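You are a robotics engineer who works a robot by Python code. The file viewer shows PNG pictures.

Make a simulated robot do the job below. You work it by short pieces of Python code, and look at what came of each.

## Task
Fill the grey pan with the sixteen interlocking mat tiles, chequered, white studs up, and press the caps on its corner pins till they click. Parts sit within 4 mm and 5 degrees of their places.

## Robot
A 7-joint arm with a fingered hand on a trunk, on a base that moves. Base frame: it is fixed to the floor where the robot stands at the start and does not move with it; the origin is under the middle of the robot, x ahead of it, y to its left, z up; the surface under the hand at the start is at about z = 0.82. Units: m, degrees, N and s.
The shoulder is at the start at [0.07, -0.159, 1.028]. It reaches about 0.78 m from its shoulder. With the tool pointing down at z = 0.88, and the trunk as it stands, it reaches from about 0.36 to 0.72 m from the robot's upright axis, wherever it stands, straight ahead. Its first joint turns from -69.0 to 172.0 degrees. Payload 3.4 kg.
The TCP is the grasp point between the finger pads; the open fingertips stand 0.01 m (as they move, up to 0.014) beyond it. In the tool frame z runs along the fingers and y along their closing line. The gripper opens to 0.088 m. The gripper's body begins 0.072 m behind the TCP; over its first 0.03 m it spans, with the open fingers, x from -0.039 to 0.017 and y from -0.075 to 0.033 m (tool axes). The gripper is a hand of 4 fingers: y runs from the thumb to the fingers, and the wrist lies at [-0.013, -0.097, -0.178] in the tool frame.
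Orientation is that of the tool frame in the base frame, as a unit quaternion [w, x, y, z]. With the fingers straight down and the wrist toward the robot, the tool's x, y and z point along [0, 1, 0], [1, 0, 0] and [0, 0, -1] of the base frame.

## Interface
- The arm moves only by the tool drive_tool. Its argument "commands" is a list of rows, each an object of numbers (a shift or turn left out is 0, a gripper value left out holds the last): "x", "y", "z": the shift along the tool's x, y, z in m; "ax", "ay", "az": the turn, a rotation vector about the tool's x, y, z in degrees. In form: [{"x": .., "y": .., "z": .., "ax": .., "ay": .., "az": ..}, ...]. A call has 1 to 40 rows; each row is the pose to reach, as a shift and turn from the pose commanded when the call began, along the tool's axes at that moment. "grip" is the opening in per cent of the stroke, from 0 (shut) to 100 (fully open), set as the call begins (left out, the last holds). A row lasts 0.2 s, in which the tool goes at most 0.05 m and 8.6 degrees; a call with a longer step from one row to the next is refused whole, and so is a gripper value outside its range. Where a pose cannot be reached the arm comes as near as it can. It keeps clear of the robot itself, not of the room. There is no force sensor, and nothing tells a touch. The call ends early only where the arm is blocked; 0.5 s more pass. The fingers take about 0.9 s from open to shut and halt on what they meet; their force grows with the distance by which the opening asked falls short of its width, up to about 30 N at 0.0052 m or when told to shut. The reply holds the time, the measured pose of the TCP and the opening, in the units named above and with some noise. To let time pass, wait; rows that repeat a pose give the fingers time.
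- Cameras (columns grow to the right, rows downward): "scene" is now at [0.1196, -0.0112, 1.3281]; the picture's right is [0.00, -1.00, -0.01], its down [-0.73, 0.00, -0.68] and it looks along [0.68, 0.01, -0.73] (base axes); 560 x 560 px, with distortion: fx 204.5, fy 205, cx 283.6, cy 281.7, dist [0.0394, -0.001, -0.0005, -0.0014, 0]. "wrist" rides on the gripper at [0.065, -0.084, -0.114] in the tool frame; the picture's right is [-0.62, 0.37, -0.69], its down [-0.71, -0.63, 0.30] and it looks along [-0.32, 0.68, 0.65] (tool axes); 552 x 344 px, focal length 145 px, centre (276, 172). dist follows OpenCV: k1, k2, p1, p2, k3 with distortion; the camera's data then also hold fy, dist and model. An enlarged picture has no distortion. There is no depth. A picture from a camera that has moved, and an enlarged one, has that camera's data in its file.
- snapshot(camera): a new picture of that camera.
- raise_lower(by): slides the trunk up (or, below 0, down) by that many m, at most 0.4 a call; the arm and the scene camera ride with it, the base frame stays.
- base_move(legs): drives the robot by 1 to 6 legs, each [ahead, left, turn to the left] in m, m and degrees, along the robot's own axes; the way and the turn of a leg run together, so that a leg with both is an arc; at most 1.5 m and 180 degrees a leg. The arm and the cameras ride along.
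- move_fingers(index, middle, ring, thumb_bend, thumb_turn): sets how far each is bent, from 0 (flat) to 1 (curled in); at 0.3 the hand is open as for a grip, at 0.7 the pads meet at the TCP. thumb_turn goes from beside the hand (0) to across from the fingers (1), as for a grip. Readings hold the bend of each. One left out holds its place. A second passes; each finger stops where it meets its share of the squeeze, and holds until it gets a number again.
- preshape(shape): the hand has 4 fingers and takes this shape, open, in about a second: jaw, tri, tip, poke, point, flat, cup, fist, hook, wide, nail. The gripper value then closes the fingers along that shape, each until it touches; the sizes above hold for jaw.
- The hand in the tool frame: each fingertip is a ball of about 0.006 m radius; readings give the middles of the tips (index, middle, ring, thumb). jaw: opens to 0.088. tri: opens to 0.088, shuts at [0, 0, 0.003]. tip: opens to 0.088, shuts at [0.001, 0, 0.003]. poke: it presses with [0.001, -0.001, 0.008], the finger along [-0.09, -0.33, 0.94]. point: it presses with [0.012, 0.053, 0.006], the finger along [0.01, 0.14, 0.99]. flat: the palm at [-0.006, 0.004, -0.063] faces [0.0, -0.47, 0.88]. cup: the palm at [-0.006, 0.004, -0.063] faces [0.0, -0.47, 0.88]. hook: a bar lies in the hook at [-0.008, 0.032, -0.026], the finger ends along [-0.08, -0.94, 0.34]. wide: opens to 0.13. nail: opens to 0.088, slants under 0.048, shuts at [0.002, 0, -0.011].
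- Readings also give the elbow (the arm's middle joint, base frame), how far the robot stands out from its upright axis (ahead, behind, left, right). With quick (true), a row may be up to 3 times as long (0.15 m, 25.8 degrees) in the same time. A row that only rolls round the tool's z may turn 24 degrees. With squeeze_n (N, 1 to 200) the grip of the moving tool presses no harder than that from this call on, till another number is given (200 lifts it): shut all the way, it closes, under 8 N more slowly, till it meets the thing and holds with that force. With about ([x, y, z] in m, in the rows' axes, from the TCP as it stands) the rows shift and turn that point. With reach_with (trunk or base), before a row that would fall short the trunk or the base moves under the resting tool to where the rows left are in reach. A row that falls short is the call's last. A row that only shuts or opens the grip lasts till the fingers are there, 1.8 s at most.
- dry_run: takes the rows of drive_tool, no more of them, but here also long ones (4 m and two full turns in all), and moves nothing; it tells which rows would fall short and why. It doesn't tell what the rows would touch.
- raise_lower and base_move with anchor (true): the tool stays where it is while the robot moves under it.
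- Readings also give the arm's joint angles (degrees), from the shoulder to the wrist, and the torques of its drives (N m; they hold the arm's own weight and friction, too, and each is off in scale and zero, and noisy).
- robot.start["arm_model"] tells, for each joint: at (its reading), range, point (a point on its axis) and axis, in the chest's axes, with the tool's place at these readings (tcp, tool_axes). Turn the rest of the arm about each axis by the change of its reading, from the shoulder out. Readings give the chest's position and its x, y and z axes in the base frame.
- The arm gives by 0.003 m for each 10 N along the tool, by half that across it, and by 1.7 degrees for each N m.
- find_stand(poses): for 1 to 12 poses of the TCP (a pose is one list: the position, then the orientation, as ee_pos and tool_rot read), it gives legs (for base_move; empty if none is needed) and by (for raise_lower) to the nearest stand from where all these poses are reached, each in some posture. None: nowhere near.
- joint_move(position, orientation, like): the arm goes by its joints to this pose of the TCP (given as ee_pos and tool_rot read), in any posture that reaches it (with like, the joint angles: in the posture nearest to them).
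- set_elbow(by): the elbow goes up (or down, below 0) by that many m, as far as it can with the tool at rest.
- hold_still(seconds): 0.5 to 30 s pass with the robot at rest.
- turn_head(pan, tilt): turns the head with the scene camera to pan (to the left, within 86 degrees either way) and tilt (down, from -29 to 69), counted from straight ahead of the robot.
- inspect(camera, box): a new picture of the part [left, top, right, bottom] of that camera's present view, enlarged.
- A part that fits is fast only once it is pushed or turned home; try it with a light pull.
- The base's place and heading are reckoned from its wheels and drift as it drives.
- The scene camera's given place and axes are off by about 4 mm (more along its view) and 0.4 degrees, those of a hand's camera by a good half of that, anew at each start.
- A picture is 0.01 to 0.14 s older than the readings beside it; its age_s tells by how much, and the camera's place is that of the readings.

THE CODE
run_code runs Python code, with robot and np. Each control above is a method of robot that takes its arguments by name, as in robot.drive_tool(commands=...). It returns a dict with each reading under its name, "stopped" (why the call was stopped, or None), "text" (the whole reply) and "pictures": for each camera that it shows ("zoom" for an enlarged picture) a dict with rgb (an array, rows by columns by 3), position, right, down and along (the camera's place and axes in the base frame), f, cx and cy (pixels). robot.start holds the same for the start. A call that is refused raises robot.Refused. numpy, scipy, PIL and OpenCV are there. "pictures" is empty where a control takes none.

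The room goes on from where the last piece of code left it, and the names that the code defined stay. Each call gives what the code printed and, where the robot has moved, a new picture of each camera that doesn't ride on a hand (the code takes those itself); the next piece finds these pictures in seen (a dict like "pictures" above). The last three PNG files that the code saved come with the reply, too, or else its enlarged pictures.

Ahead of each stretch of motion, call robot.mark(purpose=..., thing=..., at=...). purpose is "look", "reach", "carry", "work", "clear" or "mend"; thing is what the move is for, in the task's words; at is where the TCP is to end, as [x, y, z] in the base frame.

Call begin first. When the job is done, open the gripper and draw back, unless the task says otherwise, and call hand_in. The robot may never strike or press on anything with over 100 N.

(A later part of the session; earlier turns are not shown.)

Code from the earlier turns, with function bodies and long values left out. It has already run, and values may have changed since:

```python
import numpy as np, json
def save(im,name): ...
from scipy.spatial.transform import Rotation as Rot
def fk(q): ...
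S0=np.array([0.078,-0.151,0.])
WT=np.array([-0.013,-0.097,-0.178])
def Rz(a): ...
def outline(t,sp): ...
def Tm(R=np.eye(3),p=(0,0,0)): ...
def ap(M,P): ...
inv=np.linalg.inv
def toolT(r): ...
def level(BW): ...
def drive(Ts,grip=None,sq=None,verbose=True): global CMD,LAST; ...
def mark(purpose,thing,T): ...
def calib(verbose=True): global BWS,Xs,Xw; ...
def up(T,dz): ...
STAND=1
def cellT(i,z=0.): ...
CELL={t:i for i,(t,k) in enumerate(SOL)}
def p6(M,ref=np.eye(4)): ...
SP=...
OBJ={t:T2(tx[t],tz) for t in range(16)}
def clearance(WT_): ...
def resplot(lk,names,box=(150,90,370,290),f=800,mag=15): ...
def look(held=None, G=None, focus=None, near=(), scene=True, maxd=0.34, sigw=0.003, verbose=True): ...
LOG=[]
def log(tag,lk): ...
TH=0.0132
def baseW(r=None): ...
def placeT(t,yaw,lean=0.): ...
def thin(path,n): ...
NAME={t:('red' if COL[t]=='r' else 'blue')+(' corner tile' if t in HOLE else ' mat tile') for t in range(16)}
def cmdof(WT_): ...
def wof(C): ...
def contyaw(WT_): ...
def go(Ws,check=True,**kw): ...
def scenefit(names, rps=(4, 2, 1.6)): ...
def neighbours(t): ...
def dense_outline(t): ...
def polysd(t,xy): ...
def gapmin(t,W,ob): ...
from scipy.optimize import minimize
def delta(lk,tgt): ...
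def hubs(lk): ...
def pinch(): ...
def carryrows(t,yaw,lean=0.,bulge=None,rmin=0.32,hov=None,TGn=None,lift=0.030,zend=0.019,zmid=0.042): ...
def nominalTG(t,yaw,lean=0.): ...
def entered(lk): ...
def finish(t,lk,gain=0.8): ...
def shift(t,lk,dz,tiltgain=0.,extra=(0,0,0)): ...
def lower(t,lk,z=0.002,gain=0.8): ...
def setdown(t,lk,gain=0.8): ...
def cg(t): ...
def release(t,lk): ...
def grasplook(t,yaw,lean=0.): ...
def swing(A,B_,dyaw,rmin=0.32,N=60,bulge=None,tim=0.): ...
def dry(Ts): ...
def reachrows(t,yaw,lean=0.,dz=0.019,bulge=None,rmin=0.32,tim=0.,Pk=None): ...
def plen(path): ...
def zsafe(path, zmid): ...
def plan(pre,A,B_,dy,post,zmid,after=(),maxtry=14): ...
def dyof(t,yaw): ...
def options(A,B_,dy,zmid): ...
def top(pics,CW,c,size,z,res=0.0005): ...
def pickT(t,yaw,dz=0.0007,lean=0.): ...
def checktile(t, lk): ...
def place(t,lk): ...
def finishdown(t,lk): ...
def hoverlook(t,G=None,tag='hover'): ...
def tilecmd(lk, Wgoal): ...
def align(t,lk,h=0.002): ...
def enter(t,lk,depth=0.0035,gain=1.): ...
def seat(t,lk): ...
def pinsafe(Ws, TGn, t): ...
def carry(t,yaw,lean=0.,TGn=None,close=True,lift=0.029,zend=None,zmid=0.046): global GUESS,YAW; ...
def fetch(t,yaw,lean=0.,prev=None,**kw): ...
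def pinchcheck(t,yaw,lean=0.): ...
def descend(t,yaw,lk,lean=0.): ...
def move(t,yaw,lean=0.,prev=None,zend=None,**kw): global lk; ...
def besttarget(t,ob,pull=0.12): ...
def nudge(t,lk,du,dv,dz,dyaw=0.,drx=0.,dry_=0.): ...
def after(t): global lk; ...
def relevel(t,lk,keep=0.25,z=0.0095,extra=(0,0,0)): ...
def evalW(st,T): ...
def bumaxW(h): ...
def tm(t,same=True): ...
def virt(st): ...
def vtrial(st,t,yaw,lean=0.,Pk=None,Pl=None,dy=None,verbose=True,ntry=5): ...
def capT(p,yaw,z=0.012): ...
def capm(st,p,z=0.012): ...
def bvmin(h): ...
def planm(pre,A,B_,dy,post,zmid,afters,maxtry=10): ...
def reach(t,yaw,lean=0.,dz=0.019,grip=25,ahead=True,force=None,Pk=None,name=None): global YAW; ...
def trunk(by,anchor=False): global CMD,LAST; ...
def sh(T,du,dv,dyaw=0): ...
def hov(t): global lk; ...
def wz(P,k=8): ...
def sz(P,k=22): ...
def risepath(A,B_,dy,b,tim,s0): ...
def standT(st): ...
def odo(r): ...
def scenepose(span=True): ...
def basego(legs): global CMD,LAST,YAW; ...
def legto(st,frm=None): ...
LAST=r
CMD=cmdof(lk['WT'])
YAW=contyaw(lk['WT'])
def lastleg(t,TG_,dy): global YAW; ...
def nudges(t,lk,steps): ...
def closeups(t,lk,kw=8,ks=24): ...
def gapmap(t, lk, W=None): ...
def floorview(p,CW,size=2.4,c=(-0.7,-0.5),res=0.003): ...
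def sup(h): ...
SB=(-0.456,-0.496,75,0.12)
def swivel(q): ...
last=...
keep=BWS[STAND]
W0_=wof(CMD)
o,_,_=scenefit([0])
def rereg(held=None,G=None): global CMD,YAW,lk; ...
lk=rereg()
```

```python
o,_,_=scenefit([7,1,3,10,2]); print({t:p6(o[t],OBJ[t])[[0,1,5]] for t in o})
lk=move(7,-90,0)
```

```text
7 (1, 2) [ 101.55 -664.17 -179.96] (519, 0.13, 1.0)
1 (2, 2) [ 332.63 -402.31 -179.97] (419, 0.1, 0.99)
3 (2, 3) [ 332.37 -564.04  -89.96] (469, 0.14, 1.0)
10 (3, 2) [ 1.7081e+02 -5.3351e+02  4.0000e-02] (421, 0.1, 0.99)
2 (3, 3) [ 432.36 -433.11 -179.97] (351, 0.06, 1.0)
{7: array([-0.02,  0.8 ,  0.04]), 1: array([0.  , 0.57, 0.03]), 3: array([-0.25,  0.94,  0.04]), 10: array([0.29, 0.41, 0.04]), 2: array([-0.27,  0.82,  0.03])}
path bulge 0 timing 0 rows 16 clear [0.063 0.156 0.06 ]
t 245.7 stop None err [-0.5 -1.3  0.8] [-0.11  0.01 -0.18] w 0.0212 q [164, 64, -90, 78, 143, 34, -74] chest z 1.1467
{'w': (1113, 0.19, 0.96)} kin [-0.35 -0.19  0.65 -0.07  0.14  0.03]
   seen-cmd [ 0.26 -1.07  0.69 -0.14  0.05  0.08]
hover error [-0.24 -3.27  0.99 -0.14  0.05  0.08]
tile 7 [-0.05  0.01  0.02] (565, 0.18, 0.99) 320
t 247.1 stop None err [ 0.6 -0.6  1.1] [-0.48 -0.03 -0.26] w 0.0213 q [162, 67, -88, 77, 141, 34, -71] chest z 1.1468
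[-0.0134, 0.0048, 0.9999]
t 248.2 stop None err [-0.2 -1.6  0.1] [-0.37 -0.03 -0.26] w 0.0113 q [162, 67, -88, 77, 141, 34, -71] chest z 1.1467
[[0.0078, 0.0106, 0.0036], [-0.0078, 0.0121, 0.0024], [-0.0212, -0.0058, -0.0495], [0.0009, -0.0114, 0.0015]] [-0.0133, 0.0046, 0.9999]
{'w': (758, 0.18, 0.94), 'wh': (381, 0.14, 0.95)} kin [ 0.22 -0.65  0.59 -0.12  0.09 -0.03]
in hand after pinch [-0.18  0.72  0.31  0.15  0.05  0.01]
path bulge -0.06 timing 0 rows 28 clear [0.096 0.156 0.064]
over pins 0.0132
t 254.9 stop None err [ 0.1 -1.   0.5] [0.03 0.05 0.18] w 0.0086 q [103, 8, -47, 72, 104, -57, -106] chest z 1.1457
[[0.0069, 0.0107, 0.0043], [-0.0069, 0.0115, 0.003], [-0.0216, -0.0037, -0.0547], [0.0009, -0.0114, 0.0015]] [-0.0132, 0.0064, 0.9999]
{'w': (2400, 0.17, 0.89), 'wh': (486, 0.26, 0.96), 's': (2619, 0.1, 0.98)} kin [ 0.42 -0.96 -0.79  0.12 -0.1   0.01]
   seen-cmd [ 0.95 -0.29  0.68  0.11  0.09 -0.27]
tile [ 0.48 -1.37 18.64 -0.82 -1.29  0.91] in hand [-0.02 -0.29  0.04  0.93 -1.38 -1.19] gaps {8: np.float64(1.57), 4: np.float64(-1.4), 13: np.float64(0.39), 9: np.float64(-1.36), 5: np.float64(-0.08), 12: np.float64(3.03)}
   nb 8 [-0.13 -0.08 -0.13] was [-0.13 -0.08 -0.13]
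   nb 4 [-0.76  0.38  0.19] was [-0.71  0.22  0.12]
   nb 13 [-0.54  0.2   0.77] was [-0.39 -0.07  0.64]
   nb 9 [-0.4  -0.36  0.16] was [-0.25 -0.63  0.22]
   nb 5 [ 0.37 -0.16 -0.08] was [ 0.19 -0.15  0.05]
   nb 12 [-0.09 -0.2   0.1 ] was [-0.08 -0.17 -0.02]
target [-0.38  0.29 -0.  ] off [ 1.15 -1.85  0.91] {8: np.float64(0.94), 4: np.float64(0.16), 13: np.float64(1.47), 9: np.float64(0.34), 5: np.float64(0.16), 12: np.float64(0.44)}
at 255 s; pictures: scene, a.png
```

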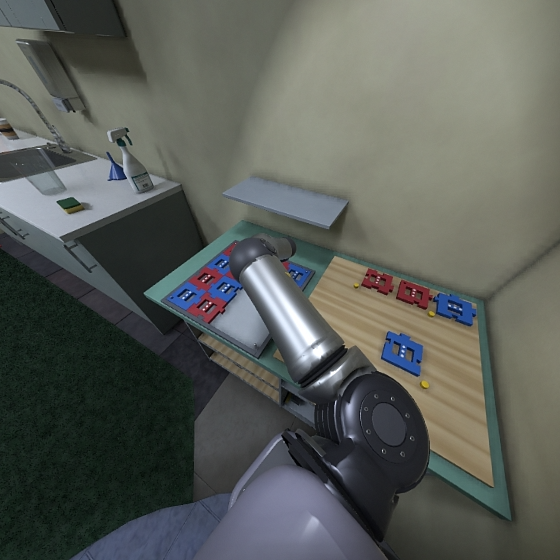

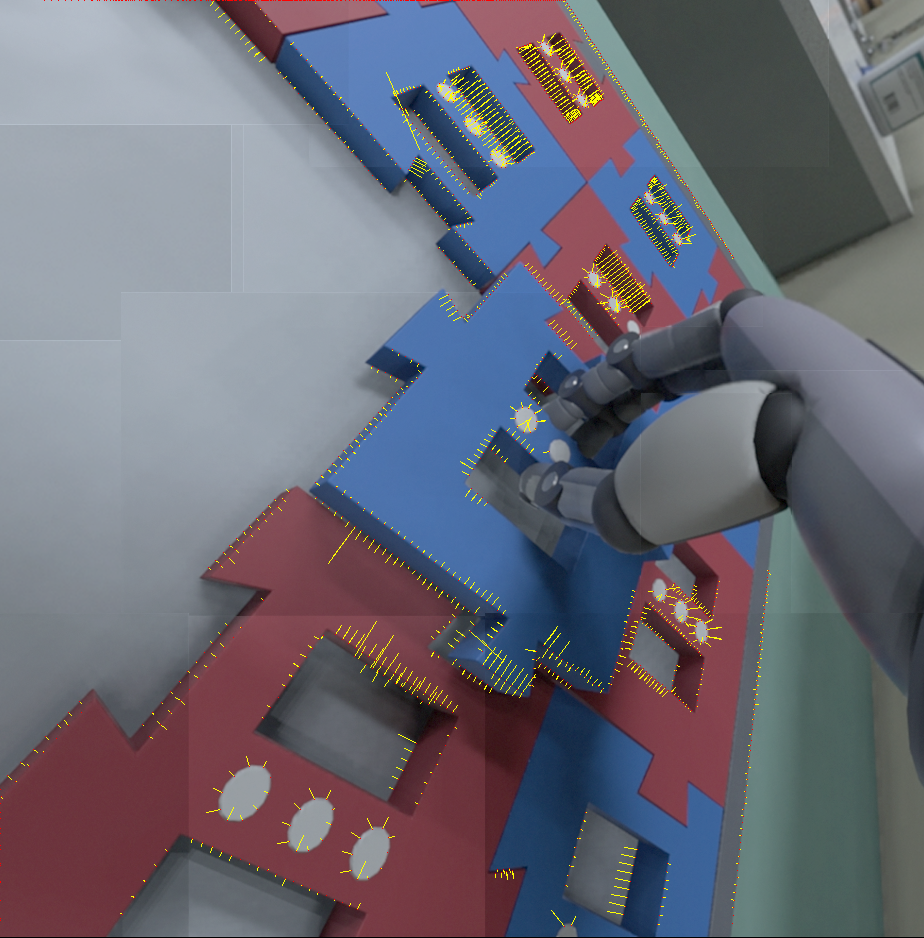

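```python
ZC=0.0135   # height of a tile's top when it rests on the laid ones
def subtarget(t,lk,first,pull=0.12):
    ob={s:M for s,M in lk['ob'].items() if s in first}; Cn=cellT(CELL[t]); mk=lambda x:Tm(Rz(x[2])@Cn[:3,:3],Cn[:3,3]+[x[0]/1000,x[1]/1000,0])
    def f(x):
        g=np.array([v for k,v in gapmin(t,mk(x),lk['ob']).items() if k in first])*1000
        return np.log(np.exp(-g/0.1).sum())*0.1+pull*(x[0]**2+x[1]**2+1.5*x[2]**2)
    o=minimize(f,np.zeros(3),method='Nelder-Mead',options=dict(xatol=0.02,fatol=0.005,initial_simplex=np.vstack([np.zeros(3),np.eye(3)*0.2]))); return mk(o.x)
def tilted(g,rx,ry,z):
    R=Rot.from_rotvec(np.radians([rx,ry,0])).as_matrix()@g[:3,:3]
    return Tm(R,np.array([g[0,3],g[1,3],z-TH])+R[:,2]*TH)
def lowest(t,W): O=dense_outline(t); return ap(W,np.c_[O,np.full(len(O),-TH)])[:,2].min()
def report(t,lk,g):
    print('entered',entered(lk),'off',np.round(delta(lk,g),2),'lowest',round(lowest(t,lk['W'])*1000,1))
    G_=[o for o in gapmap(t,lk) if o[2]<0.15]; 
    for s in set(o[0] for o in G_):
        oo=[o for o in G_ if o[0]==s]; print('  ',s,len(oo),min(oo,key=lambda o:o[2])[1:],oo[0][1],oo[-1][1])
g=subtarget(7,lk,[4,9,13]); print(p6(g,cellT(CELL[7]))[[0,1,5]],{k:round(v*1000,2) for k,v in gapmin(7,g,lk['ob']).items()})
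TILT=(1.8,1.2); z=ZC+0.001-(lowest(7,tilted(g,*TILT,TH))); print(z)
r=drive([tilecmd(lk,tilted(g,*TILT,z))]); lk=hoverlook(7,lk['G'],'align'); report(7,lk,subtarget(7,lk,[4,9,13]))
```

```text
[-0.69  0.03  0.17] {'pan': np.float64(88.79), 8: np.float64(1.42), 4: np.float64(0.62), 13: np.float64(1.35), 9: np.float64(0.52), 5: np.float64(-0.34), 12: np.float64(0.72)}
0.017097457716969765
t 255.5 stop None err [ 0.9 -1.   0.4] [ 0.36  0.07 -0.09] w 0.0086 q [103, 10, -46, 71, 106, -58, -107] chest z 1.1457
{'w': (2137, 0.18, 0.93), 'wh': (285, 0.16, 0.92), 's': (2627, 0.1, 0.98), 'sh': (8, 0.04, 1.0)} kin [ 0.05 -1.38  0.02 -0.02 -0.17 -0.01]
   seen-cmd [ 1.27 -1.09 -0.04 -0.41 -0.06 -0.02]
tile [-0.09 -1.07 16.42  1.55  0.72  0.5 ] in hand [-0.02 -0.16 -0.01  0.66 -1.7  -1.28] gaps {8: np.float64(1.53), 4: np.float64(-0.07), 13: np.float64(0.85), 9: np.float64(-0.06), 5: np.float64(-0.53), 12: np.float64(1.8)}
   nb 8 [-0.13 -0.08 -0.13] was [-0.13 -0.08 -0.13]
   nb 4 [-0.74  0.39  0.17] was [-0.71  0.22  0.12]
   nb 13 [-0.52  0.21  0.74] was [-0.39 -0.07  0.64]
   nb 9 [-0.44 -0.34  0.14] was [-0.25 -0.63  0.22]
   nb 5 [ 0.36 -0.12  0.01] was [ 0.19 -0.15  0.05]
   nb 12 [-0.08 -0.17  0.12] was [-0.08 -0.17 -0.02]
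entered False off [ 0.42 -0.77  0.36] lowest 1.3
   9 8 ([23.8, -62.1, 1.3], np.float64(-0.05)) [-49.5, -50.8, 2.5] [-45.3, -50.7, 2.5]
   4 8 ([49.8, -45.8, 1.4], np.float64(-0.03)) [49.5, -17.2, 2.1] [49.8, -45.8, 1.4]
   5 3 ([-3.2, 48.9, 4.6], np.float64(-0.52)) [-0.5, 40.9, 4.4] [-3.2, 48.9, 4.6]
at 256 s; pictures: scene, 3365_zoom.png, 3366_zoom.png, 3367_zoom.png
```

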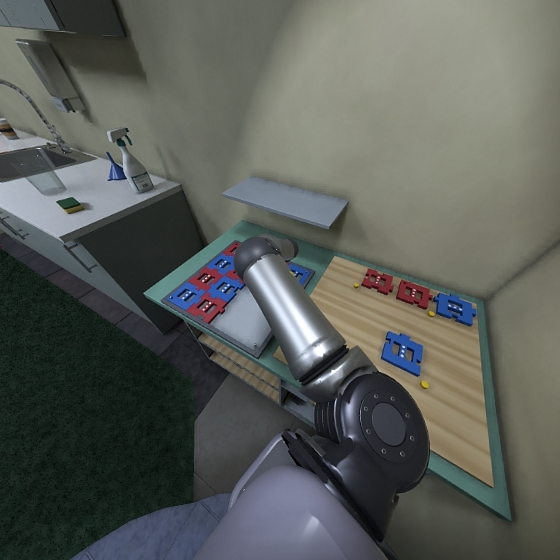

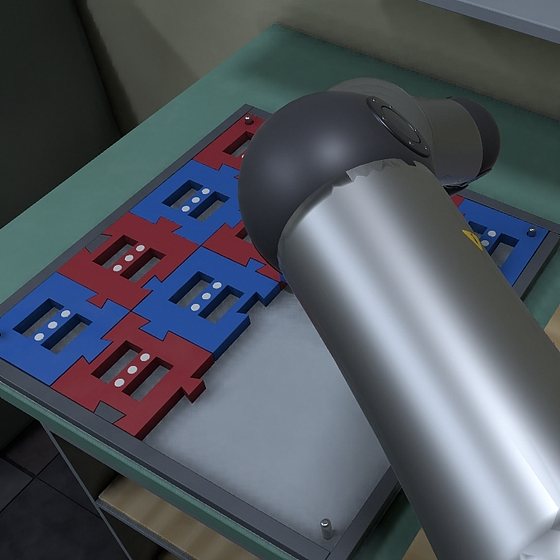

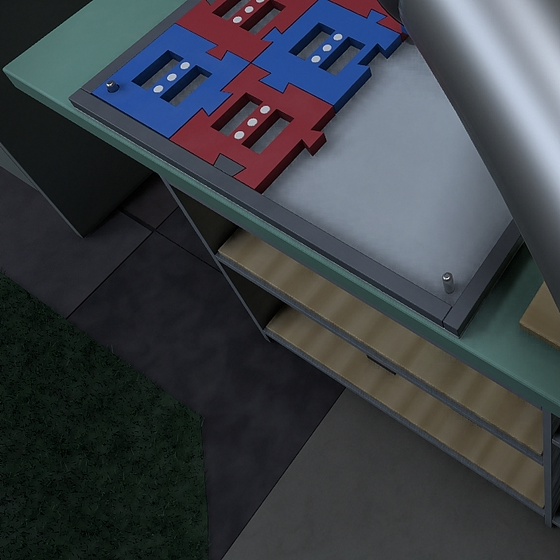

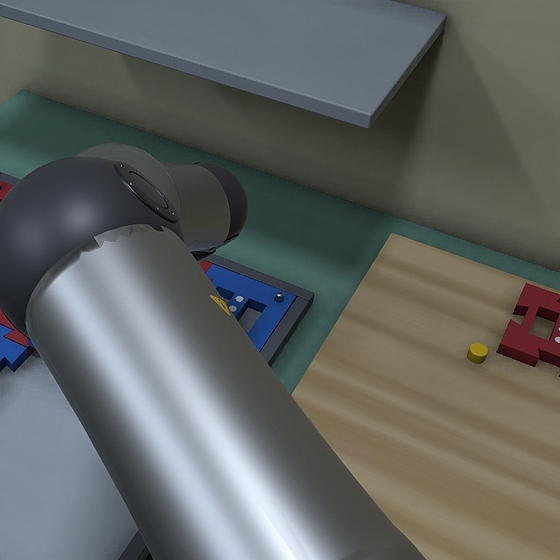

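```python
g=subtarget(7,lk,[4,9,13]); z0=lk['W'][2,3]
r=drive([tilecmd(lk,tilted(g,*TILT,z0+0.0003)),tilecmd(lk,tilted(g,*TILT,z0-0.0005)),tilecmd(lk,tilted(g,*TILT,0.0112))]); print(r['chest axes'][2])
lk=hoverlook(7,lk['G'],'enter'); report(7,lk,besttarget(7,lk['ob'])); save(resplot(lk,list(lk['Ms']),box=(100,60,380,344),f=480,mag=15),'a.png')
```

```text
t 256.5 stop None err [ 0.9 -0.8  0.1] [-0.06 -0.19 -0.35] w 0.0087 q [102, 10, -45, 71, 106, -58, -107] chest z 1.1457
[-0.0131, 0.0063, 0.9999]
{'w': (2110, 0.18, 0.93), 'wh': (255, 0.14, 0.96), 's': (2650, 0.1, 0.98), 'sh': (47, 0.06, 1.0)} kin [ 1.39 -1.7   0.88  0.06 -0.12 -0.01]
   seen-cmd [ 0.48 -1.16  1.25 -0.   -0.18  0.23]
tile [-1.23 -0.81 12.21  2.39 -1.62  0.49] in hand [ 0.16 -0.19 -0.05  0.23 -4.34 -1.34] gaps {8: np.float64(1.82), 4: np.float64(0.55), 13: np.float64(1.27), 9: np.float64(0.43), 5: np.float64(-0.91), 12: np.float64(1.27)}
   nb 8 [-0.13 -0.08 -0.13] was [-0.13 -0.08 -0.13]
   nb 4 [-0.74  0.38  0.27] was [-0.71  0.22  0.12]
   nb 13 [-0.51  0.18  0.7 ] was [-0.39 -0.07  0.64]
   nb 9 [-0.39 -0.37  0.2 ] was [-0.25 -0.63  0.22]
   nb 5 [ 0.37 -0.1  -0.01] was [ 0.19 -0.15  0.05]
   nb 12 [-0.08 -0.19  0.12] was [-0.08 -0.17 -0.02]
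entered False off [-0.5  -0.65  0.48] lowest -4.4
   5 3 ([-3.9, 49.3, 1.0], np.float64(-0.98)) [-1.1, 41.4, 0.8] [-3.9, 49.3, 1.0]
at 256 s; pictures: scene, a.png
```

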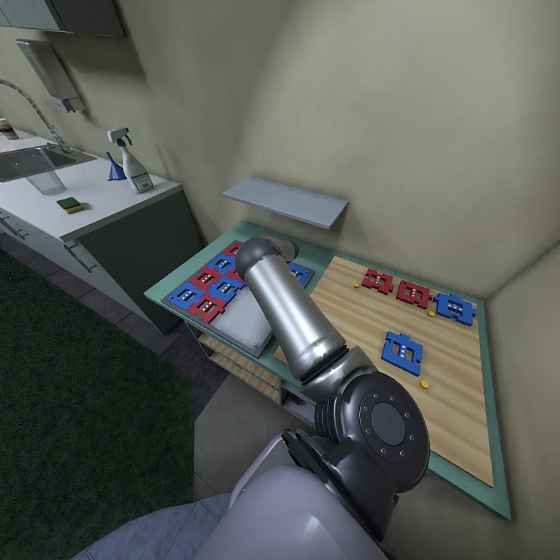

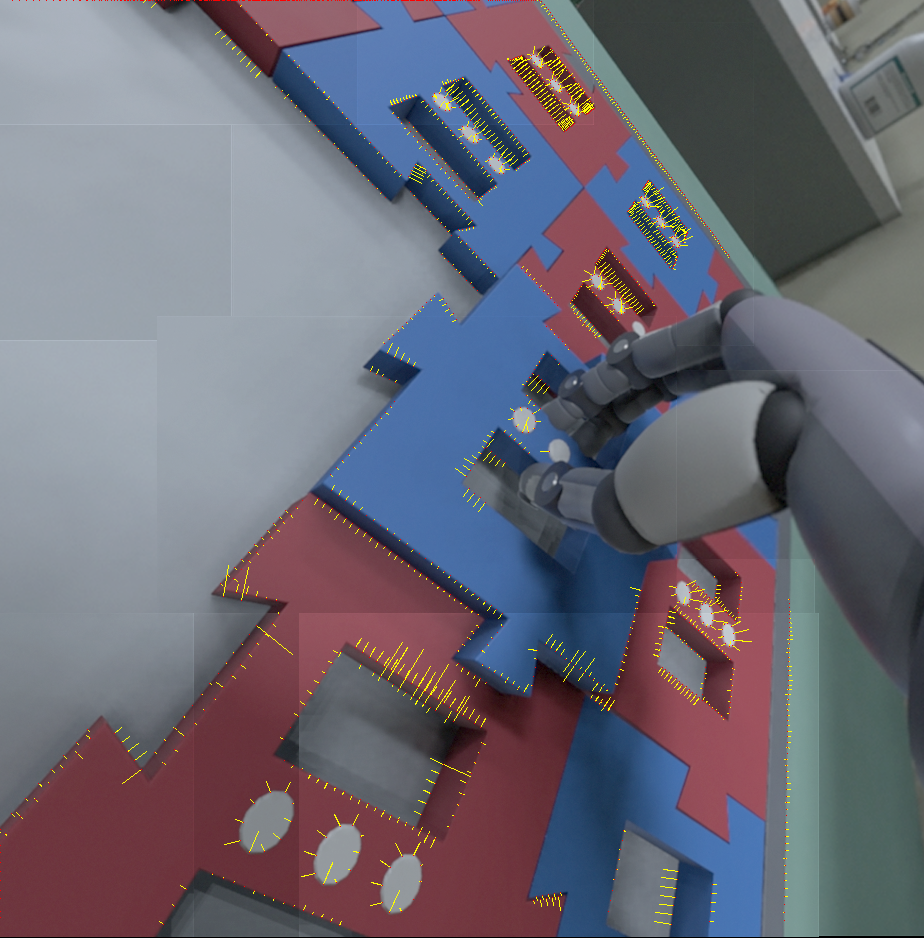

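```python
def outl(t,lk):
    O=np.array(outline(t,SP)) if 'SP' in globals() else None
    return O
O=dense_outline(7); P=ap(lk['W'],np.c_[O,np.full(len(O),-TH)]); c=cellT(CELL[7])[:3,3]
d1=np.diff(np.vstack([O[-1:],O,O[:1]]),axis=0); d1/=np.linalg.norm(d1,axis=1)[:,None]; cor=np.where((d1[1:]*d1[:-1]).sum(1)<0.9)[0]
for i in cor:
    gp=min((polysd(s,ap(inv(lk['ob'][s]),P[i:i+1])[:,:2])[0]*1000,s) for s in neighbours(7)); print(np.round((P[i]-c)*1000,1),round(gp[0],2),gp[1])
```

```text
[-50.  -50.3  -4.4] 0.63 9
[-50.4 -11.1  -2.8] 39.75 9
[-62.3 -15.3  -3.3] 37.61 9
[-62.6  13.8  -2.1] 36.44 12
[-50.6   9.8  -2. ] 36.19 5
[-50.9  48.9  -0.3] 1.31 12
[-26.8  49.1   0.4] 1.11 5
[-30.7  37.1  -0.3] 2.72 5
[ 0.3 37.4  0.6] 0.88 5
[-3.9 49.3  1. ] -0.98 5
[48.3 49.7  2.5] 0.5 5
[48.5 24.6  1.5] 1.37 4
[60.5 28.8  2. ] 0.55 4
[60.8 -0.3  0.8] 0.63 4
[48.7  3.6  0.6] 1.28 4
[ 49.2 -49.5  -1.6] 0.61 4
[ 19.1 -49.7  -2.5] 1.25 9
[ 23.3 -61.7  -2.9] 0.35 9
[  4.1 -61.8  -3.4] 0.79 9
[  8.1 -49.8  -2.8] 1.43 9
at 256 s; pictures: none, as the robot has not moved
```

```python
lk=nudges(7,lk,[(0.7,0.3,0,-0.3,0,1.0),(1.5,0.6,-0.3,-0.7,-0.3,2.2),(2.0,0.8,-0.8,-0.9,-0.6,2.8)]); report(7,lk,besttarget(7,lk['ob']))
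save(resplot(lk,list(lk['Ms']),box=(100,60,380,344),f=480,mag=15),'a.png')
```

```text
t 257.4 stop None err [-0.8 -0.5  2. ] [ 0.07 -0.14 -0.06] w 0.0087 q [101, 12, -45, 68, 104, -60, -102] chest z 1.1457
[-0.0136, 0.0062, 0.9999]
{'w': (2826, 0.17, 0.92), 'wh': (361, 0.18, 0.9), 's': (2793, 0.11, 0.98), 'sh': (237, 0.05, 1.0)} kin [ 0.2  -1.5   1.54  0.03 -0.14  0.12]
   seen-cmd [ 0.04 -0.95  1.39 -0.08 -0.09 -0.06]
tile [-0.15  0.12 11.63  1.17 -1.75 -0.39] in hand [ 0.65 -0.28 -0.09  0.74 -7.34 -1.74] gaps {8: np.float64(0.7), 4: np.float64(-0.78), 13: np.float64(1.19), 9: np.float64(0.09), 5: np.float64(-0.09), 12: np.float64(1.27)}
   nb 8 [-0.13 -0.08 -0.13] was [-0.13 -0.08 -0.13]
   nb 4 [-0.73  0.35  0.22] was [-0.71  0.22  0.12]
   nb 13 [-0.44  0.14  0.69] was [-0.39 -0.07  0.64]
   nb 9 [-0.38 -0.42  0.18] was [-0.25 -0.63  0.22]
   nb 5 [ 0.36 -0.1  -0.06] was [ 0.19 -0.15  0.05]
   nb 12 [-0.06 -0.2   0.11] was [-0.08 -0.17 -0.02]
entered False off [ 0.63  0.03 -0.38]
entered False off [ 0.63  0.03 -0.38] lowest -4.1
   9 3 ([20.7, -53.4, -2.0], np.float64(0.08)) [20.7, -53.4, -2.0] [23.4, -61.4, -2.1]
   4 24 ([50.2, 45.5, 0.9], np.float64(-0.73)) [50.2, 49.7, 1.0] [49.6, -37.3, -0.8]
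   5 10 ([-49.1, 50.4, -2.1], np.float64(-0.08)) [-49.1, 50.4, -2.1] [-15.7, 38.1, -1.3]
at 257 s; pictures: scene, a.png
```

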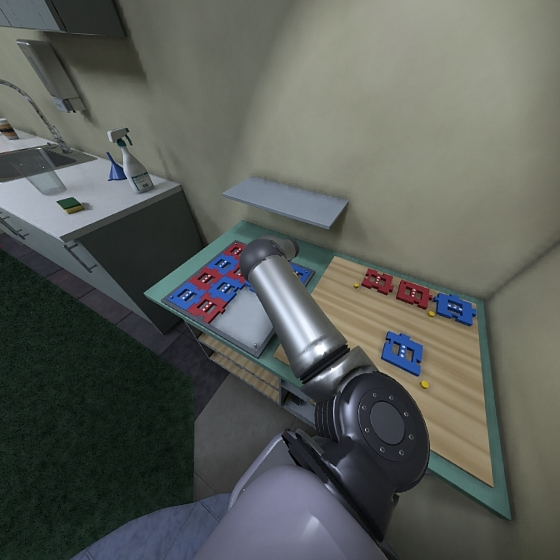

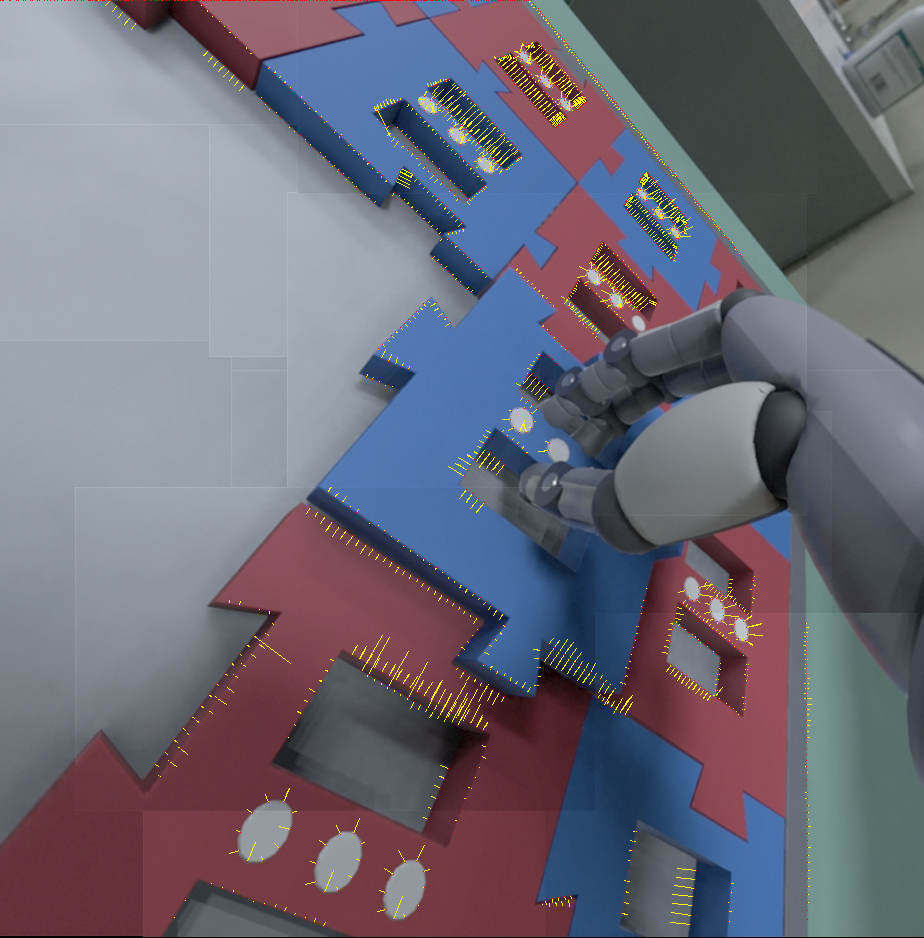

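```python
lk=nudges(7,lk,[(-1.1,0,0,0.3),(-2.0,-0.1,0,0.6),(-2.7,-0.1,-0.2,0.8)]); report(7,lk,besttarget(7,lk['ob']))
save(resplot(lk,list(lk['Ms']),box=(100,60,380,344),f=480,mag=15),'a.png')
```

```text
t 258.5 stop None err [ 1.8 -0.9 -0.2] [-0.09 -0.15  0.04] w 0.009 q [101, 12, -45, 68, 104, -60, -103] chest z 1.1452
[-0.0127, 0.0064, 0.9999]
{'w': (2863, 0.17, 0.94), 'wh': (408, 0.14, 0.97), 's': (2781, 0.11, 0.98), 'sh': (238, 0.05, 1.0)} kin [ 0.43 -2.13 -0.55  0.02 -0.04  0.01]
   seen-cmd [ 1.73 -1.16 -0.02  0.1  -0.19 -0.08]
tile [-0.31 -0.11  9.89  1.71  2.04 -0.07] in hand [-0.22 -0.18 -0.04  0.4  -3.46 -1.21] gaps {8: np.float64(1.29), 4: np.float64(0.54), 13: np.float64(1.24), 9: np.float64(0.13), 5: np.float64(-0.12), 12: np.float64(0.3)}
   nb 8 [-0.13 -0.08 -0.13] was [-0.13 -0.08 -0.13]
   nb 4 [-0.77  0.3   0.15] was [-0.71  0.22  0.12]
   nb 13 [-0.53  0.26  0.49] was [-0.39 -0.07  0.64]
   nb 9 [-0.37 -0.39  0.18] was [-0.25 -0.63  0.22]
   nb 5 [ 0.29 -0.06 -0.11] was [ 0.19 -0.15  0.05]
   nb 12 [-0.06 -0.19  0.12] was [-0.08 -0.17 -0.02]
entered False off [-0.38  0.01 -0.08]
entered False off [-0.38  0.01 -0.08] lowest -6.5
   9 3 ([3.6, -61.3, -5.3], np.float64(0.06)) [3.6, -61.3, -5.3] [6.3, -53.4, -5.1]
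   5 3 ([-0.6, 41.9, -2.1], np.float64(-0.08)) [-0.6, 41.9, -2.1] [-3.2, 49.9, -1.7]
at 258 s; pictures: scene, a.png
```

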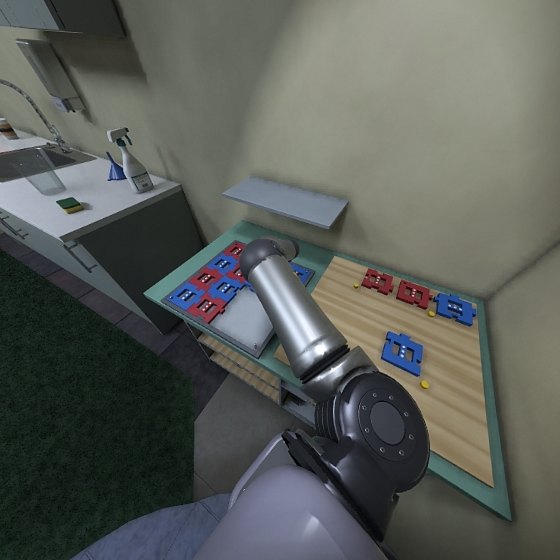

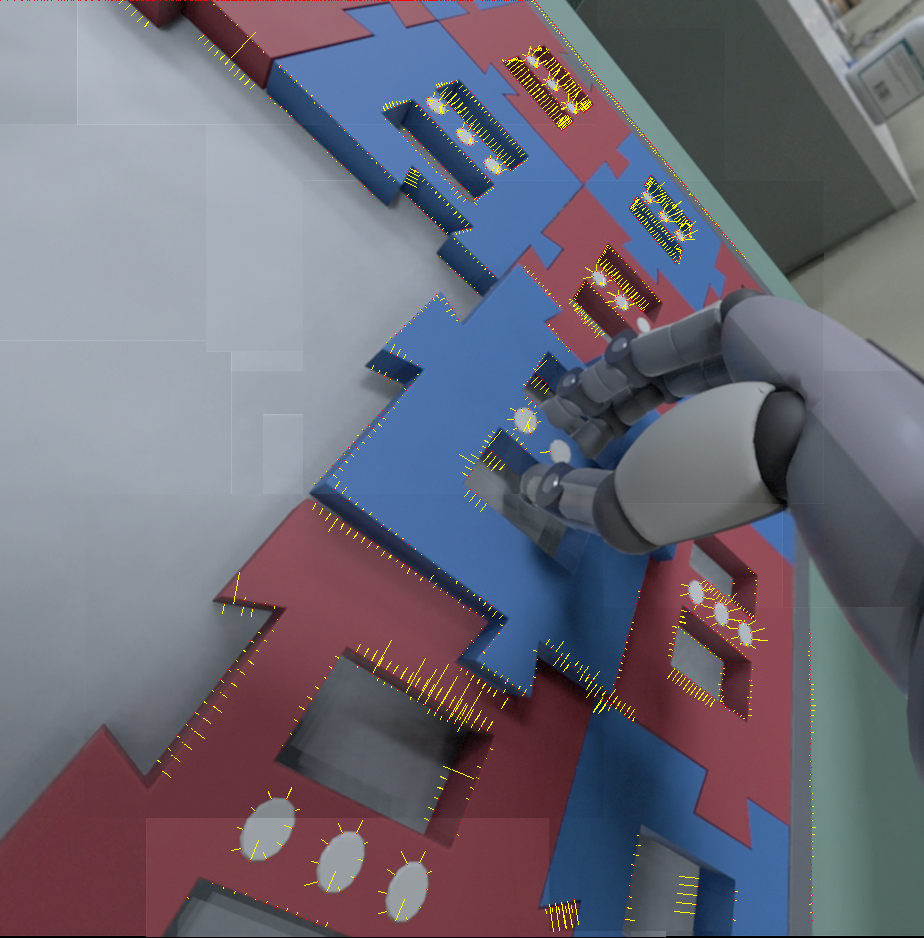

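```python
lk=nudges(7,lk,[(0.6,0.1,-1.5,0,-0.7,-1.0),(0.8,0.3,-4.5,0,-1.5,-2.0)]); report(7,lk,besttarget(7,lk['ob']))
if entered(lk):
    lk,ok=finishdown(7,lk)
    if ok: after(7)
save(resplot(lk,list(lk['Ms']),box=(100,60,380,344),f=480,mag=15),'a.png')
```

```text
t 259.3 stop None err [-0.1 -1.   0.7] [-0.16  0.3   0.13] w 0.0093 q [101, 11, -45, 68, 103, -58, -103] chest z 1.1452
[-0.013, 0.0064, 0.9999]
{'w': (2484, 0.18, 0.94), 'wh': (371, 0.15, 0.97), 's': (2749, 0.1, 0.99), 'sh': (57, 0.06, 1.0)} kin [-0.07 -1.39  0.71  0.06 -0.1  -0.05]
   seen-cmd [ 0.51 -1.18  0.86  0.09  0.3  -0.16]
tile [-0.63  0.09  6.39  0.91  0.9  -0.07] in hand [-0.32 -0.25 -0.17 -0.3  -3.08 -1.31] gaps {8: np.float64(1.33), 4: np.float64(0.55), 13: np.float64(1.32), 9: np.float64(0.05), 5: np.float64(-0.22), 12: np.float64(0.27)}
   nb 8 [-0.13 -0.08 -0.13] was [-0.13 -0.08 -0.13]
   nb 4 [-0.79  0.24  0.16] was [-0.71  0.22  0.12]
   nb 13 [-0.54  0.25  0.58] was [-0.39 -0.07  0.64]
   nb 9 [-0.41 -0.46  0.17] was [-0.25 -0.63  0.22]
   nb 5 [ 0.29 -0.02 -0.07] was [ 0.19 -0.15  0.05]
   nb 12 [-0.06 -0.18  0.12] was [-0.08 -0.17 -0.02]
entered True off [-0.44 -0.01 -0.07]
entered True off [-0.44 -0.01 -0.07] lowest -8.4
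   9 3 ([3.5, -61.3, -7.9], np.float64(0.03)) [3.5, -61.3, -7.9] [6.2, -53.4, -7.8]
   5 3 ([-0.7, 41.9, -6.1], np.float64(-0.2)) [-0.7, 41.9, -6.1] [-3.3, 49.9, -6.0]
t 260.0 stop None err [0.3 0.2 1.6] [0.09 0.32 0.18] w 0.0093 q [100, 10, -45, 67, 103, -57, -102] chest z 1.1452
[-0.0131, 0.0063, 0.9999]
{'w': (2029, 0.17, 0.93), 'wh': (282, 0.14, 0.97), 's': (2822, 0.1, 0.99), 'sh': (21, 0.15, 1.0)} kin [ 0.91 -2.19  1.27  0.04 -0.12 -0.  ]
   seen-cmd [ 0.79 -0.93  1.04 -0.01  0.33 -0.24]
tile [-0.35  0.21  0.2  -0.38 -0.08  0.42] in hand [-0.19 -0.22 -0.02  0.03 -3.46 -1.79] gaps {8: np.float64(1.18), 4: np.float64(0.12), 13: np.float64(1.67), 9: np.float64(-0.13), 5: np.float64(-0.1), 12: np.float64(0.82)}
   nb 8 [-0.13 -0.08 -0.13] was [-0.13 -0.08 -0.13]
   nb 4 [-0.85  0.25  0.34] was [-0.71  0.22  0.12]
   nb 13 [-0.49  0.13  0.71] was [-0.39 -0.07  0.64]
   nb 9 [-0.36 -0.39  0.2 ] was [-0.25 -0.63  0.22]
   nb 5 [ 0.24 -0.08 -0.26] was [ 0.19 -0.15  0.05]
   nb 12 [-0.05 -0.21  0.11] was [-0.08 -0.17 -0.02]
t 261.4 stop None err [-0.5 -2.2  2.1] [-0.04  0.1   0.18] w 0.0221 q [99, 10, -46, 68, 105, -58, -102] chest z 1.1485
{'w': (2780, 0.17, 0.93), 'wh': (304, 0.15, 0.98), 's': (2853, 0.1, 0.99)} kin [ 0.13 -1.54  0.91  0.2  -0.05  0.05]
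tile [-0.42  0.22 -0.14  0.03 -0.11  0.39] in hand [-0.24  1.3   1.18 -0.27 -3.27 -1.86] gaps {8: np.float64(1.21), 4: np.float64(0.0), 13: np.float64(1.5), 9: np.float64(-0.12), 5: np.float64(-0.16), 12: np.float64(0.69)}
   nb 8 [-0.13 -0.08 -0.13] was [-0.13 -0.08 -0.13]
   nb 4 [-0.84  0.29  0.09] was [-0.85  0.25  0.34]
   nb 13 [-0.58  0.25  0.56] was [-0.49  0.13  0.71]
   nb 9 [-0.42 -0.41  0.17] was [-0.36 -0.39  0.2 ]
   nb 5 [ 0.26 -0.07 -0.27] was [ 0.24 -0.08 -0.26]
   nb 12 [-0.08 -0.22  0.11] was [-0.05 -0.21  0.11]
at 261 s; pictures: scene, a.png
```

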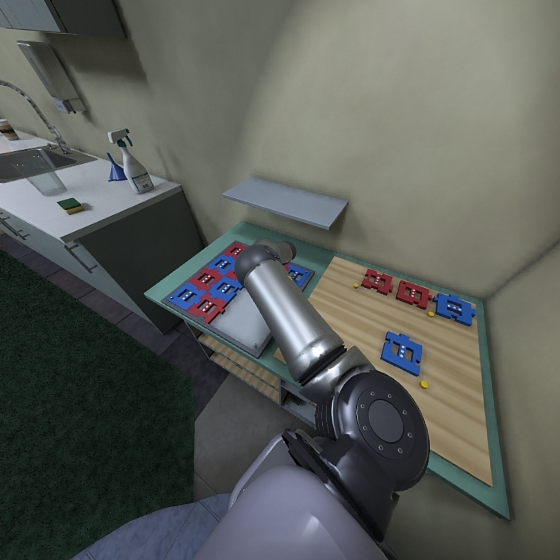

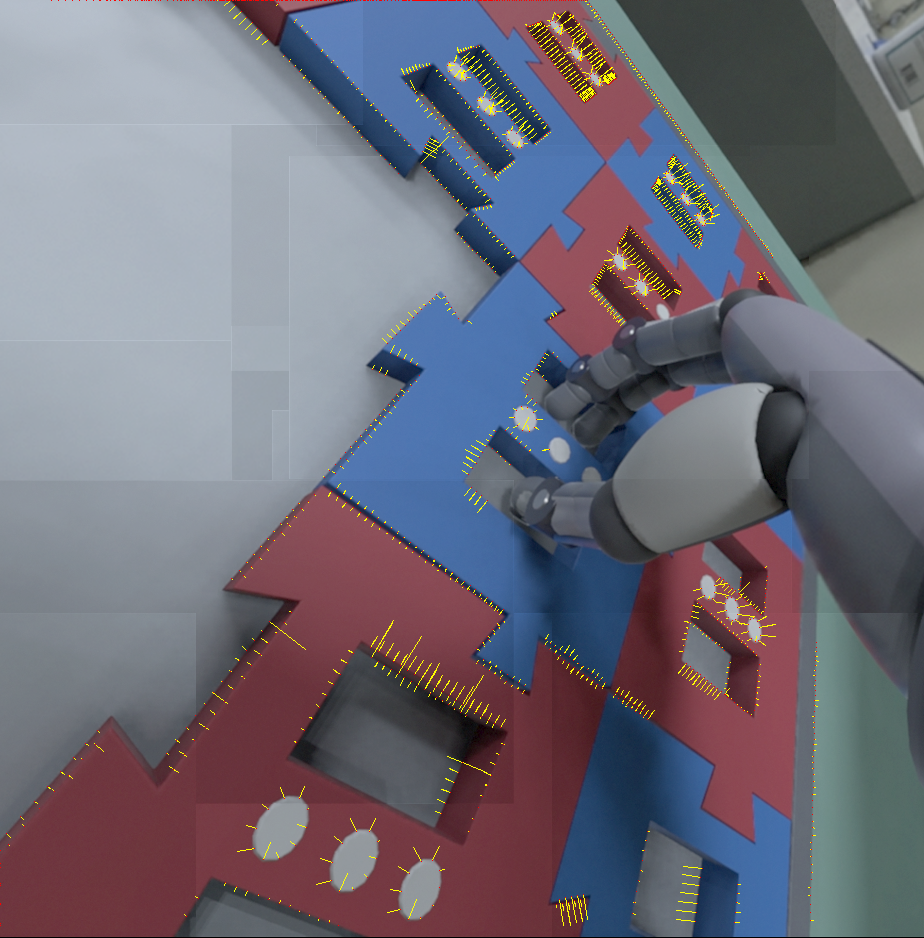

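```python
OFF=np.array([0.0005,-0.001,0.0004]); EY=0.0; YAW=contyaw(wof(CMD))
lk=move(1,-90,7)
```

```text
path bulge -0.06 timing 0 rows 27 clear [0.024 0.04  0.322]
t 267.3 stop None err [-0.9 -1.5  0.6] [ 0.2   0.45 -0.39] w 0.0221 q [71, 48, -78, 27, 60, -75, 98] chest z 1.1471
{'w': (1057, 0.21, 0.97)} kin [ 0.42 -0.76  0.57 -0.21  0.04 -0.02]
   seen-cmd [ 0.31 -1.01  0.86  0.19 -0.51  0.31]
hover error [-0.19 -0.01  0.46  0.19 -0.51  0.31]
tile 1 [ 0.03 -0.02 -0.01] (294, 0.2, 0.98) 295
t 268.6 stop None err [-1. -1.  2.] [ 0.08  0.76 -0.92] w 0.0211 q [67, 50, -75, 20, 60, -76, 102] chest z 1.1472
[-0.013, 0.0053, 0.9999]
t 270.6 stop None err [-0.4  0.4  2.7] [ 0.2   0.86 -0.8 ] w 0.0099 q [66, 52, -75, 18, 60, -76, 103] chest z 1.1471
[[0.0067, 0.0114, 0.0028], [-0.0094, 0.012, 0.0036], [-0.0209, -0.0047, -0.0535], [-0.0002, -0.0109, 0.002]] [-0.0133, 0.0053, 0.9999]
{'w': (842, 0.23, 0.92), 'wh': (263, 0.16, 0.98)} kin [ 0.47 -1.19  0.21 -0.04  0.06 -0.05]
in hand after pinch [ 0.73  0.7   0.91  0.11 -0.23  0.44]
path bulge -0.06 timing 0 rows 28 clear [0.026 0.038 0.323]
over pins 0.0127
t 277.6 stop None err [0.8 0.8 1.1] [-0.06 -0.11  0.15] w 0.0102 q [104, -8, -49, 90, 115, -65, -106] chest z 1.1464
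[[0.0073, 0.0103, 0.0036], [-0.0078, 0.0105, 0.0026], [-0.0212, -0.003, -0.0541], [0.0, -0.0116, 0.0016]] [-0.0136, 0.0065, 0.9999]
{'w': (1904, 0.17, 0.97), 'wh': (351, 0.21, 0.92), 's': (2036, 0.1, 0.98), 'sh': (11, 0.22, 1.0)} kin [ 1.23 -0.85  0.59  0.19 -0.04  0.01]
   seen-cmd [ 0.72 -0.24  1.25  0.04 -0.05 -0.13]
tile [-0.21  0.43 18.24 -0.97 -1.9  -1.29] in hand [ 0.38 -0.33  0.37  0.87 -1.84  1.27] gaps {9: np.float64(1.03), 5: np.float64(1.75), 12: np.float64(-1.04), 11: np.float64(2.33), 7: np.float64(-1.24)}
   nb 9 [-0.46 -0.49  0.3 ] was [-0.36 -0.39  0.2 ]
   nb 5 [ 0.24 -0.08 -0.26] was [ 0.24 -0.08 -0.26]
   nb 12 [-0.09 -0.17 -0.01] was [-0.05 -0.21  0.11]
   nb 11 [-0.3  -0.27 -0.01] was [-0.24 -0.3   0.02]
   nb 7 [-0.45  0.03  0.32] was [-0.42  0.22  0.39]
target [-0.42 -0.02 -0.04] off [ 0.65  0.21 -1.25] {9: np.float64(1.47), 5: np.float64(1.41), 12: np.float64(0.42), 11: np.float64(0.74), 7: np.float64(0.36)}
at 278 s; pictures: scene, a.png
```

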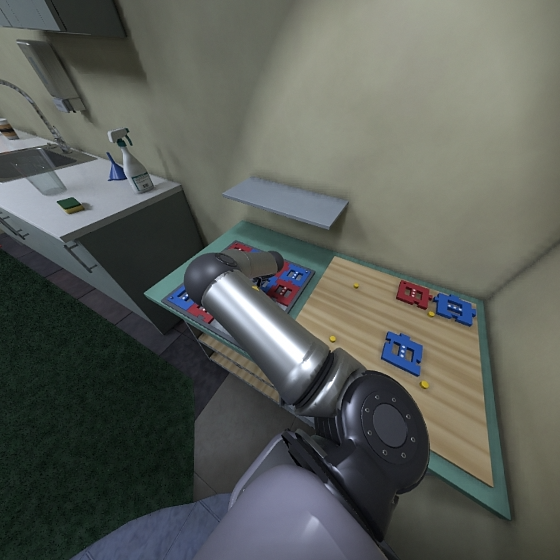

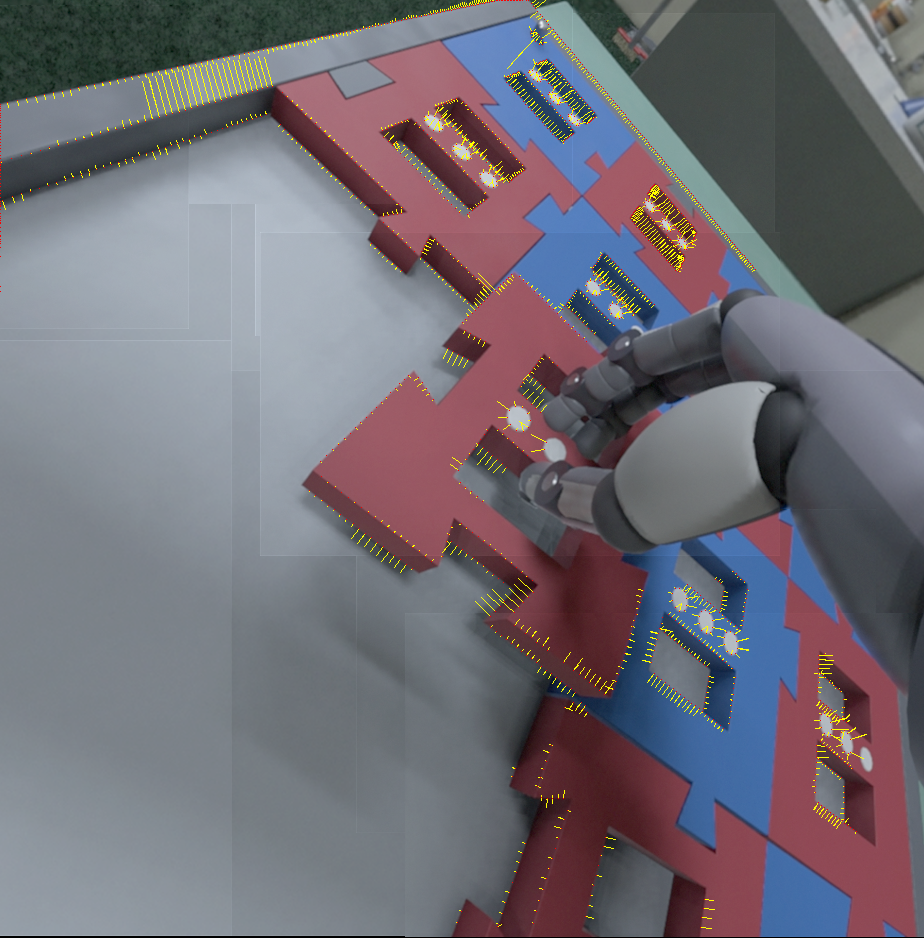

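```python
lk,ok=place(1,lk); print(ok)
if ok: after(1)
else: report(1,lk,besttarget(1,lk['ob']))
save(resplot(lk,list(lk['Ms']),box=(100,60,380,344),f=480,mag=15),'a.png')
```

```text
target [-0.42 -0.02 -0.04] off [ 0.65  0.21 -1.25]
t 278.3 stop None err [ 0.3 -0.4  1.3] [ 0.15 -0.12 -0.01] w 0.0106 q [104, -6, -49, 88, 114, -67, -107] chest z 1.1464
{'w': (1997, 0.17, 0.94), 'wh': (512, 0.2, 0.91), 's': (2164, 0.12, 0.97)} kin [-0.04 -1.89  0.17  0.2  -0.04 -0.07]
   seen-cmd [ 0.73 -0.41  1.32 -0.16 -0.08 -0.12]
tile [-0.04 -0.19 15.31 -0.03 -0.54  0.17] in hand [ 0.03 -0.34  0.27  0.73 -2.35  1.04] gaps {9: np.float64(1.41), 5: np.float64(1.18), 12: np.float64(0.49), 11: np.float64(1.22), 7: np.float64(0.15)}
   nb 9 [-0.42 -0.48  0.31] was [-0.36 -0.39  0.2 ]
   nb 5 [ 0.24 -0.08 -0.26] was [ 0.24 -0.08 -0.26]
   nb 12 [-0.05 -0.24 -0.02] was [-0.05 -0.21  0.11]
   nb 11 [-0.29 -0.26 -0.03] was [-0.24 -0.3   0.02]
   nb 7 [-0.42  0.03  0.23] was [-0.42  0.22  0.39]
target [-0.37  0.   -0.02] off [ 0.45 -0.2   0.2 ]
t 279.5 stop None err [ 1.7 -1.1  1. ] [0.02 0.04 0.01] w 0.0097 q [103, -6, -48, 87, 114, -67, -107] chest z 1.1464
[-0.0134, 0.0063, 0.9999]
{'w': (1951, 0.17, 0.93), 'wh': (362, 0.22, 0.93), 's': (2241, 0.12, 0.97)} kin [ 0.54 -1.47  0.22  0.12 -0.05 -0.  ]
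   seen-cmd [ 1.05 -0.95  1.54 -0.02  0.01  0.06]
tile [-0.64 -0.7   9.97 -0.55  0.56 -0.03] in hand [ 0.61 -0.4   0.35  1.29 -1.86  1.33] gaps {9: np.float64(1.07), 5: np.float64(2.23), 12: np.float64(-0.17), 11: np.float64(1.16), 7: np.float64(-0.14)}
   nb 9 [-0.39 -0.55  0.35] was [-0.36 -0.39  0.2 ]
   nb 5 [ 0.24 -0.08 -0.26] was [ 0.24 -0.08 -0.26]
   nb 12 [-0.06 -0.27  0.  ] was [-0.05 -0.21  0.11]
   nb 11 [-0.3  -0.35 -0.03] was [-0.24 -0.3   0.02]
   nb 7 [-0.34 -0.06  0.09] was [-0.42  0.22  0.39]
t 280.2 stop None err [ 0.6 -1.1  2.8] [-0.03  0.14  0.12] w 0.0096 q [102, -5, -47, 87, 116, -66, -108] chest z 1.1464
[-0.0135, 0.0061, 0.9999]
{'w': (1825, 0.18, 0.95), 'wh': (416, 0.12, 0.96), 's': (2358, 0.12, 0.97)} kin [-1.52 -1.91  0.66  0.09  0.06 -0.05]
   seen-cmd [ 0.92 -1.13  2.59 -0.04  0.23 -0.19]
tile [-0.08 -0.55  0.88 -0.28 -0.49  0.39] in hand [ 0.54 -0.33  0.67  1.66 -2.61  0.86] gaps {9: np.float64(1.28), 5: np.float64(1.52), 12: np.float64(0.19), 11: np.float64(1.5), 7: np.float64(0.1)}
   nb 9 [-0.39 -0.56  0.35] was [-0.36 -0.39  0.2 ]
   nb 5 [ 0.24 -0.08 -0.26] was [ 0.24 -0.08 -0.26]
   nb 12 [-0.07 -0.19  0.01] was [-0.05 -0.21  0.11]
   nb 11 [-0.3  -0.33 -0.  ] was [-0.24 -0.3   0.02]
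   nb 7 [-0.32 -0.01  0.1 ] was [-0.42  0.22  0.39]
t 281.5 stop None err [ 2.  -1.8  1.3] [-0.02  0.03  0.  ] w 0.0202 q [102, -5, -47, 87, 116, -66, -109] chest z 1.1464
True
{'w': (1904, 0.17, 0.94), 'wh': (381, 0.14, 0.99), 's': (2373, 0.12, 0.97)} kin [-0.39 -0.9   0.24 -0.02 -0.11 -0.06]
tile [-0.04 -0.51  0.13 -0.22  0.32  0.44] in hand [ 1.07  0.02  0.66  1.72 -1.79  0.85] gaps {9: np.float64(1.37), 5: np.float64(1.58), 12: np.float64(0.07), 11: np.float64(1.4), 7: np.float64(0.17)}
   nb 9 [-0.4  -0.56  0.34] was [-0.39 -0.56  0.35]
   nb 5 [ 0.24 -0.08 -0.26] was [ 0.24 -0.08 -0.26]
   nb 12 [-0.08 -0.25 -0.  ] was [-0.07 -0.19  0.01]
   nb 11 [-0.32 -0.33 -0.03] was [-0.3  -0.33 -0.  ]
   nb 7 [-0.33 -0.    0.07] was [-0.32 -0.01  0.1 ]
at 281 s; pictures: scene, a.png
```

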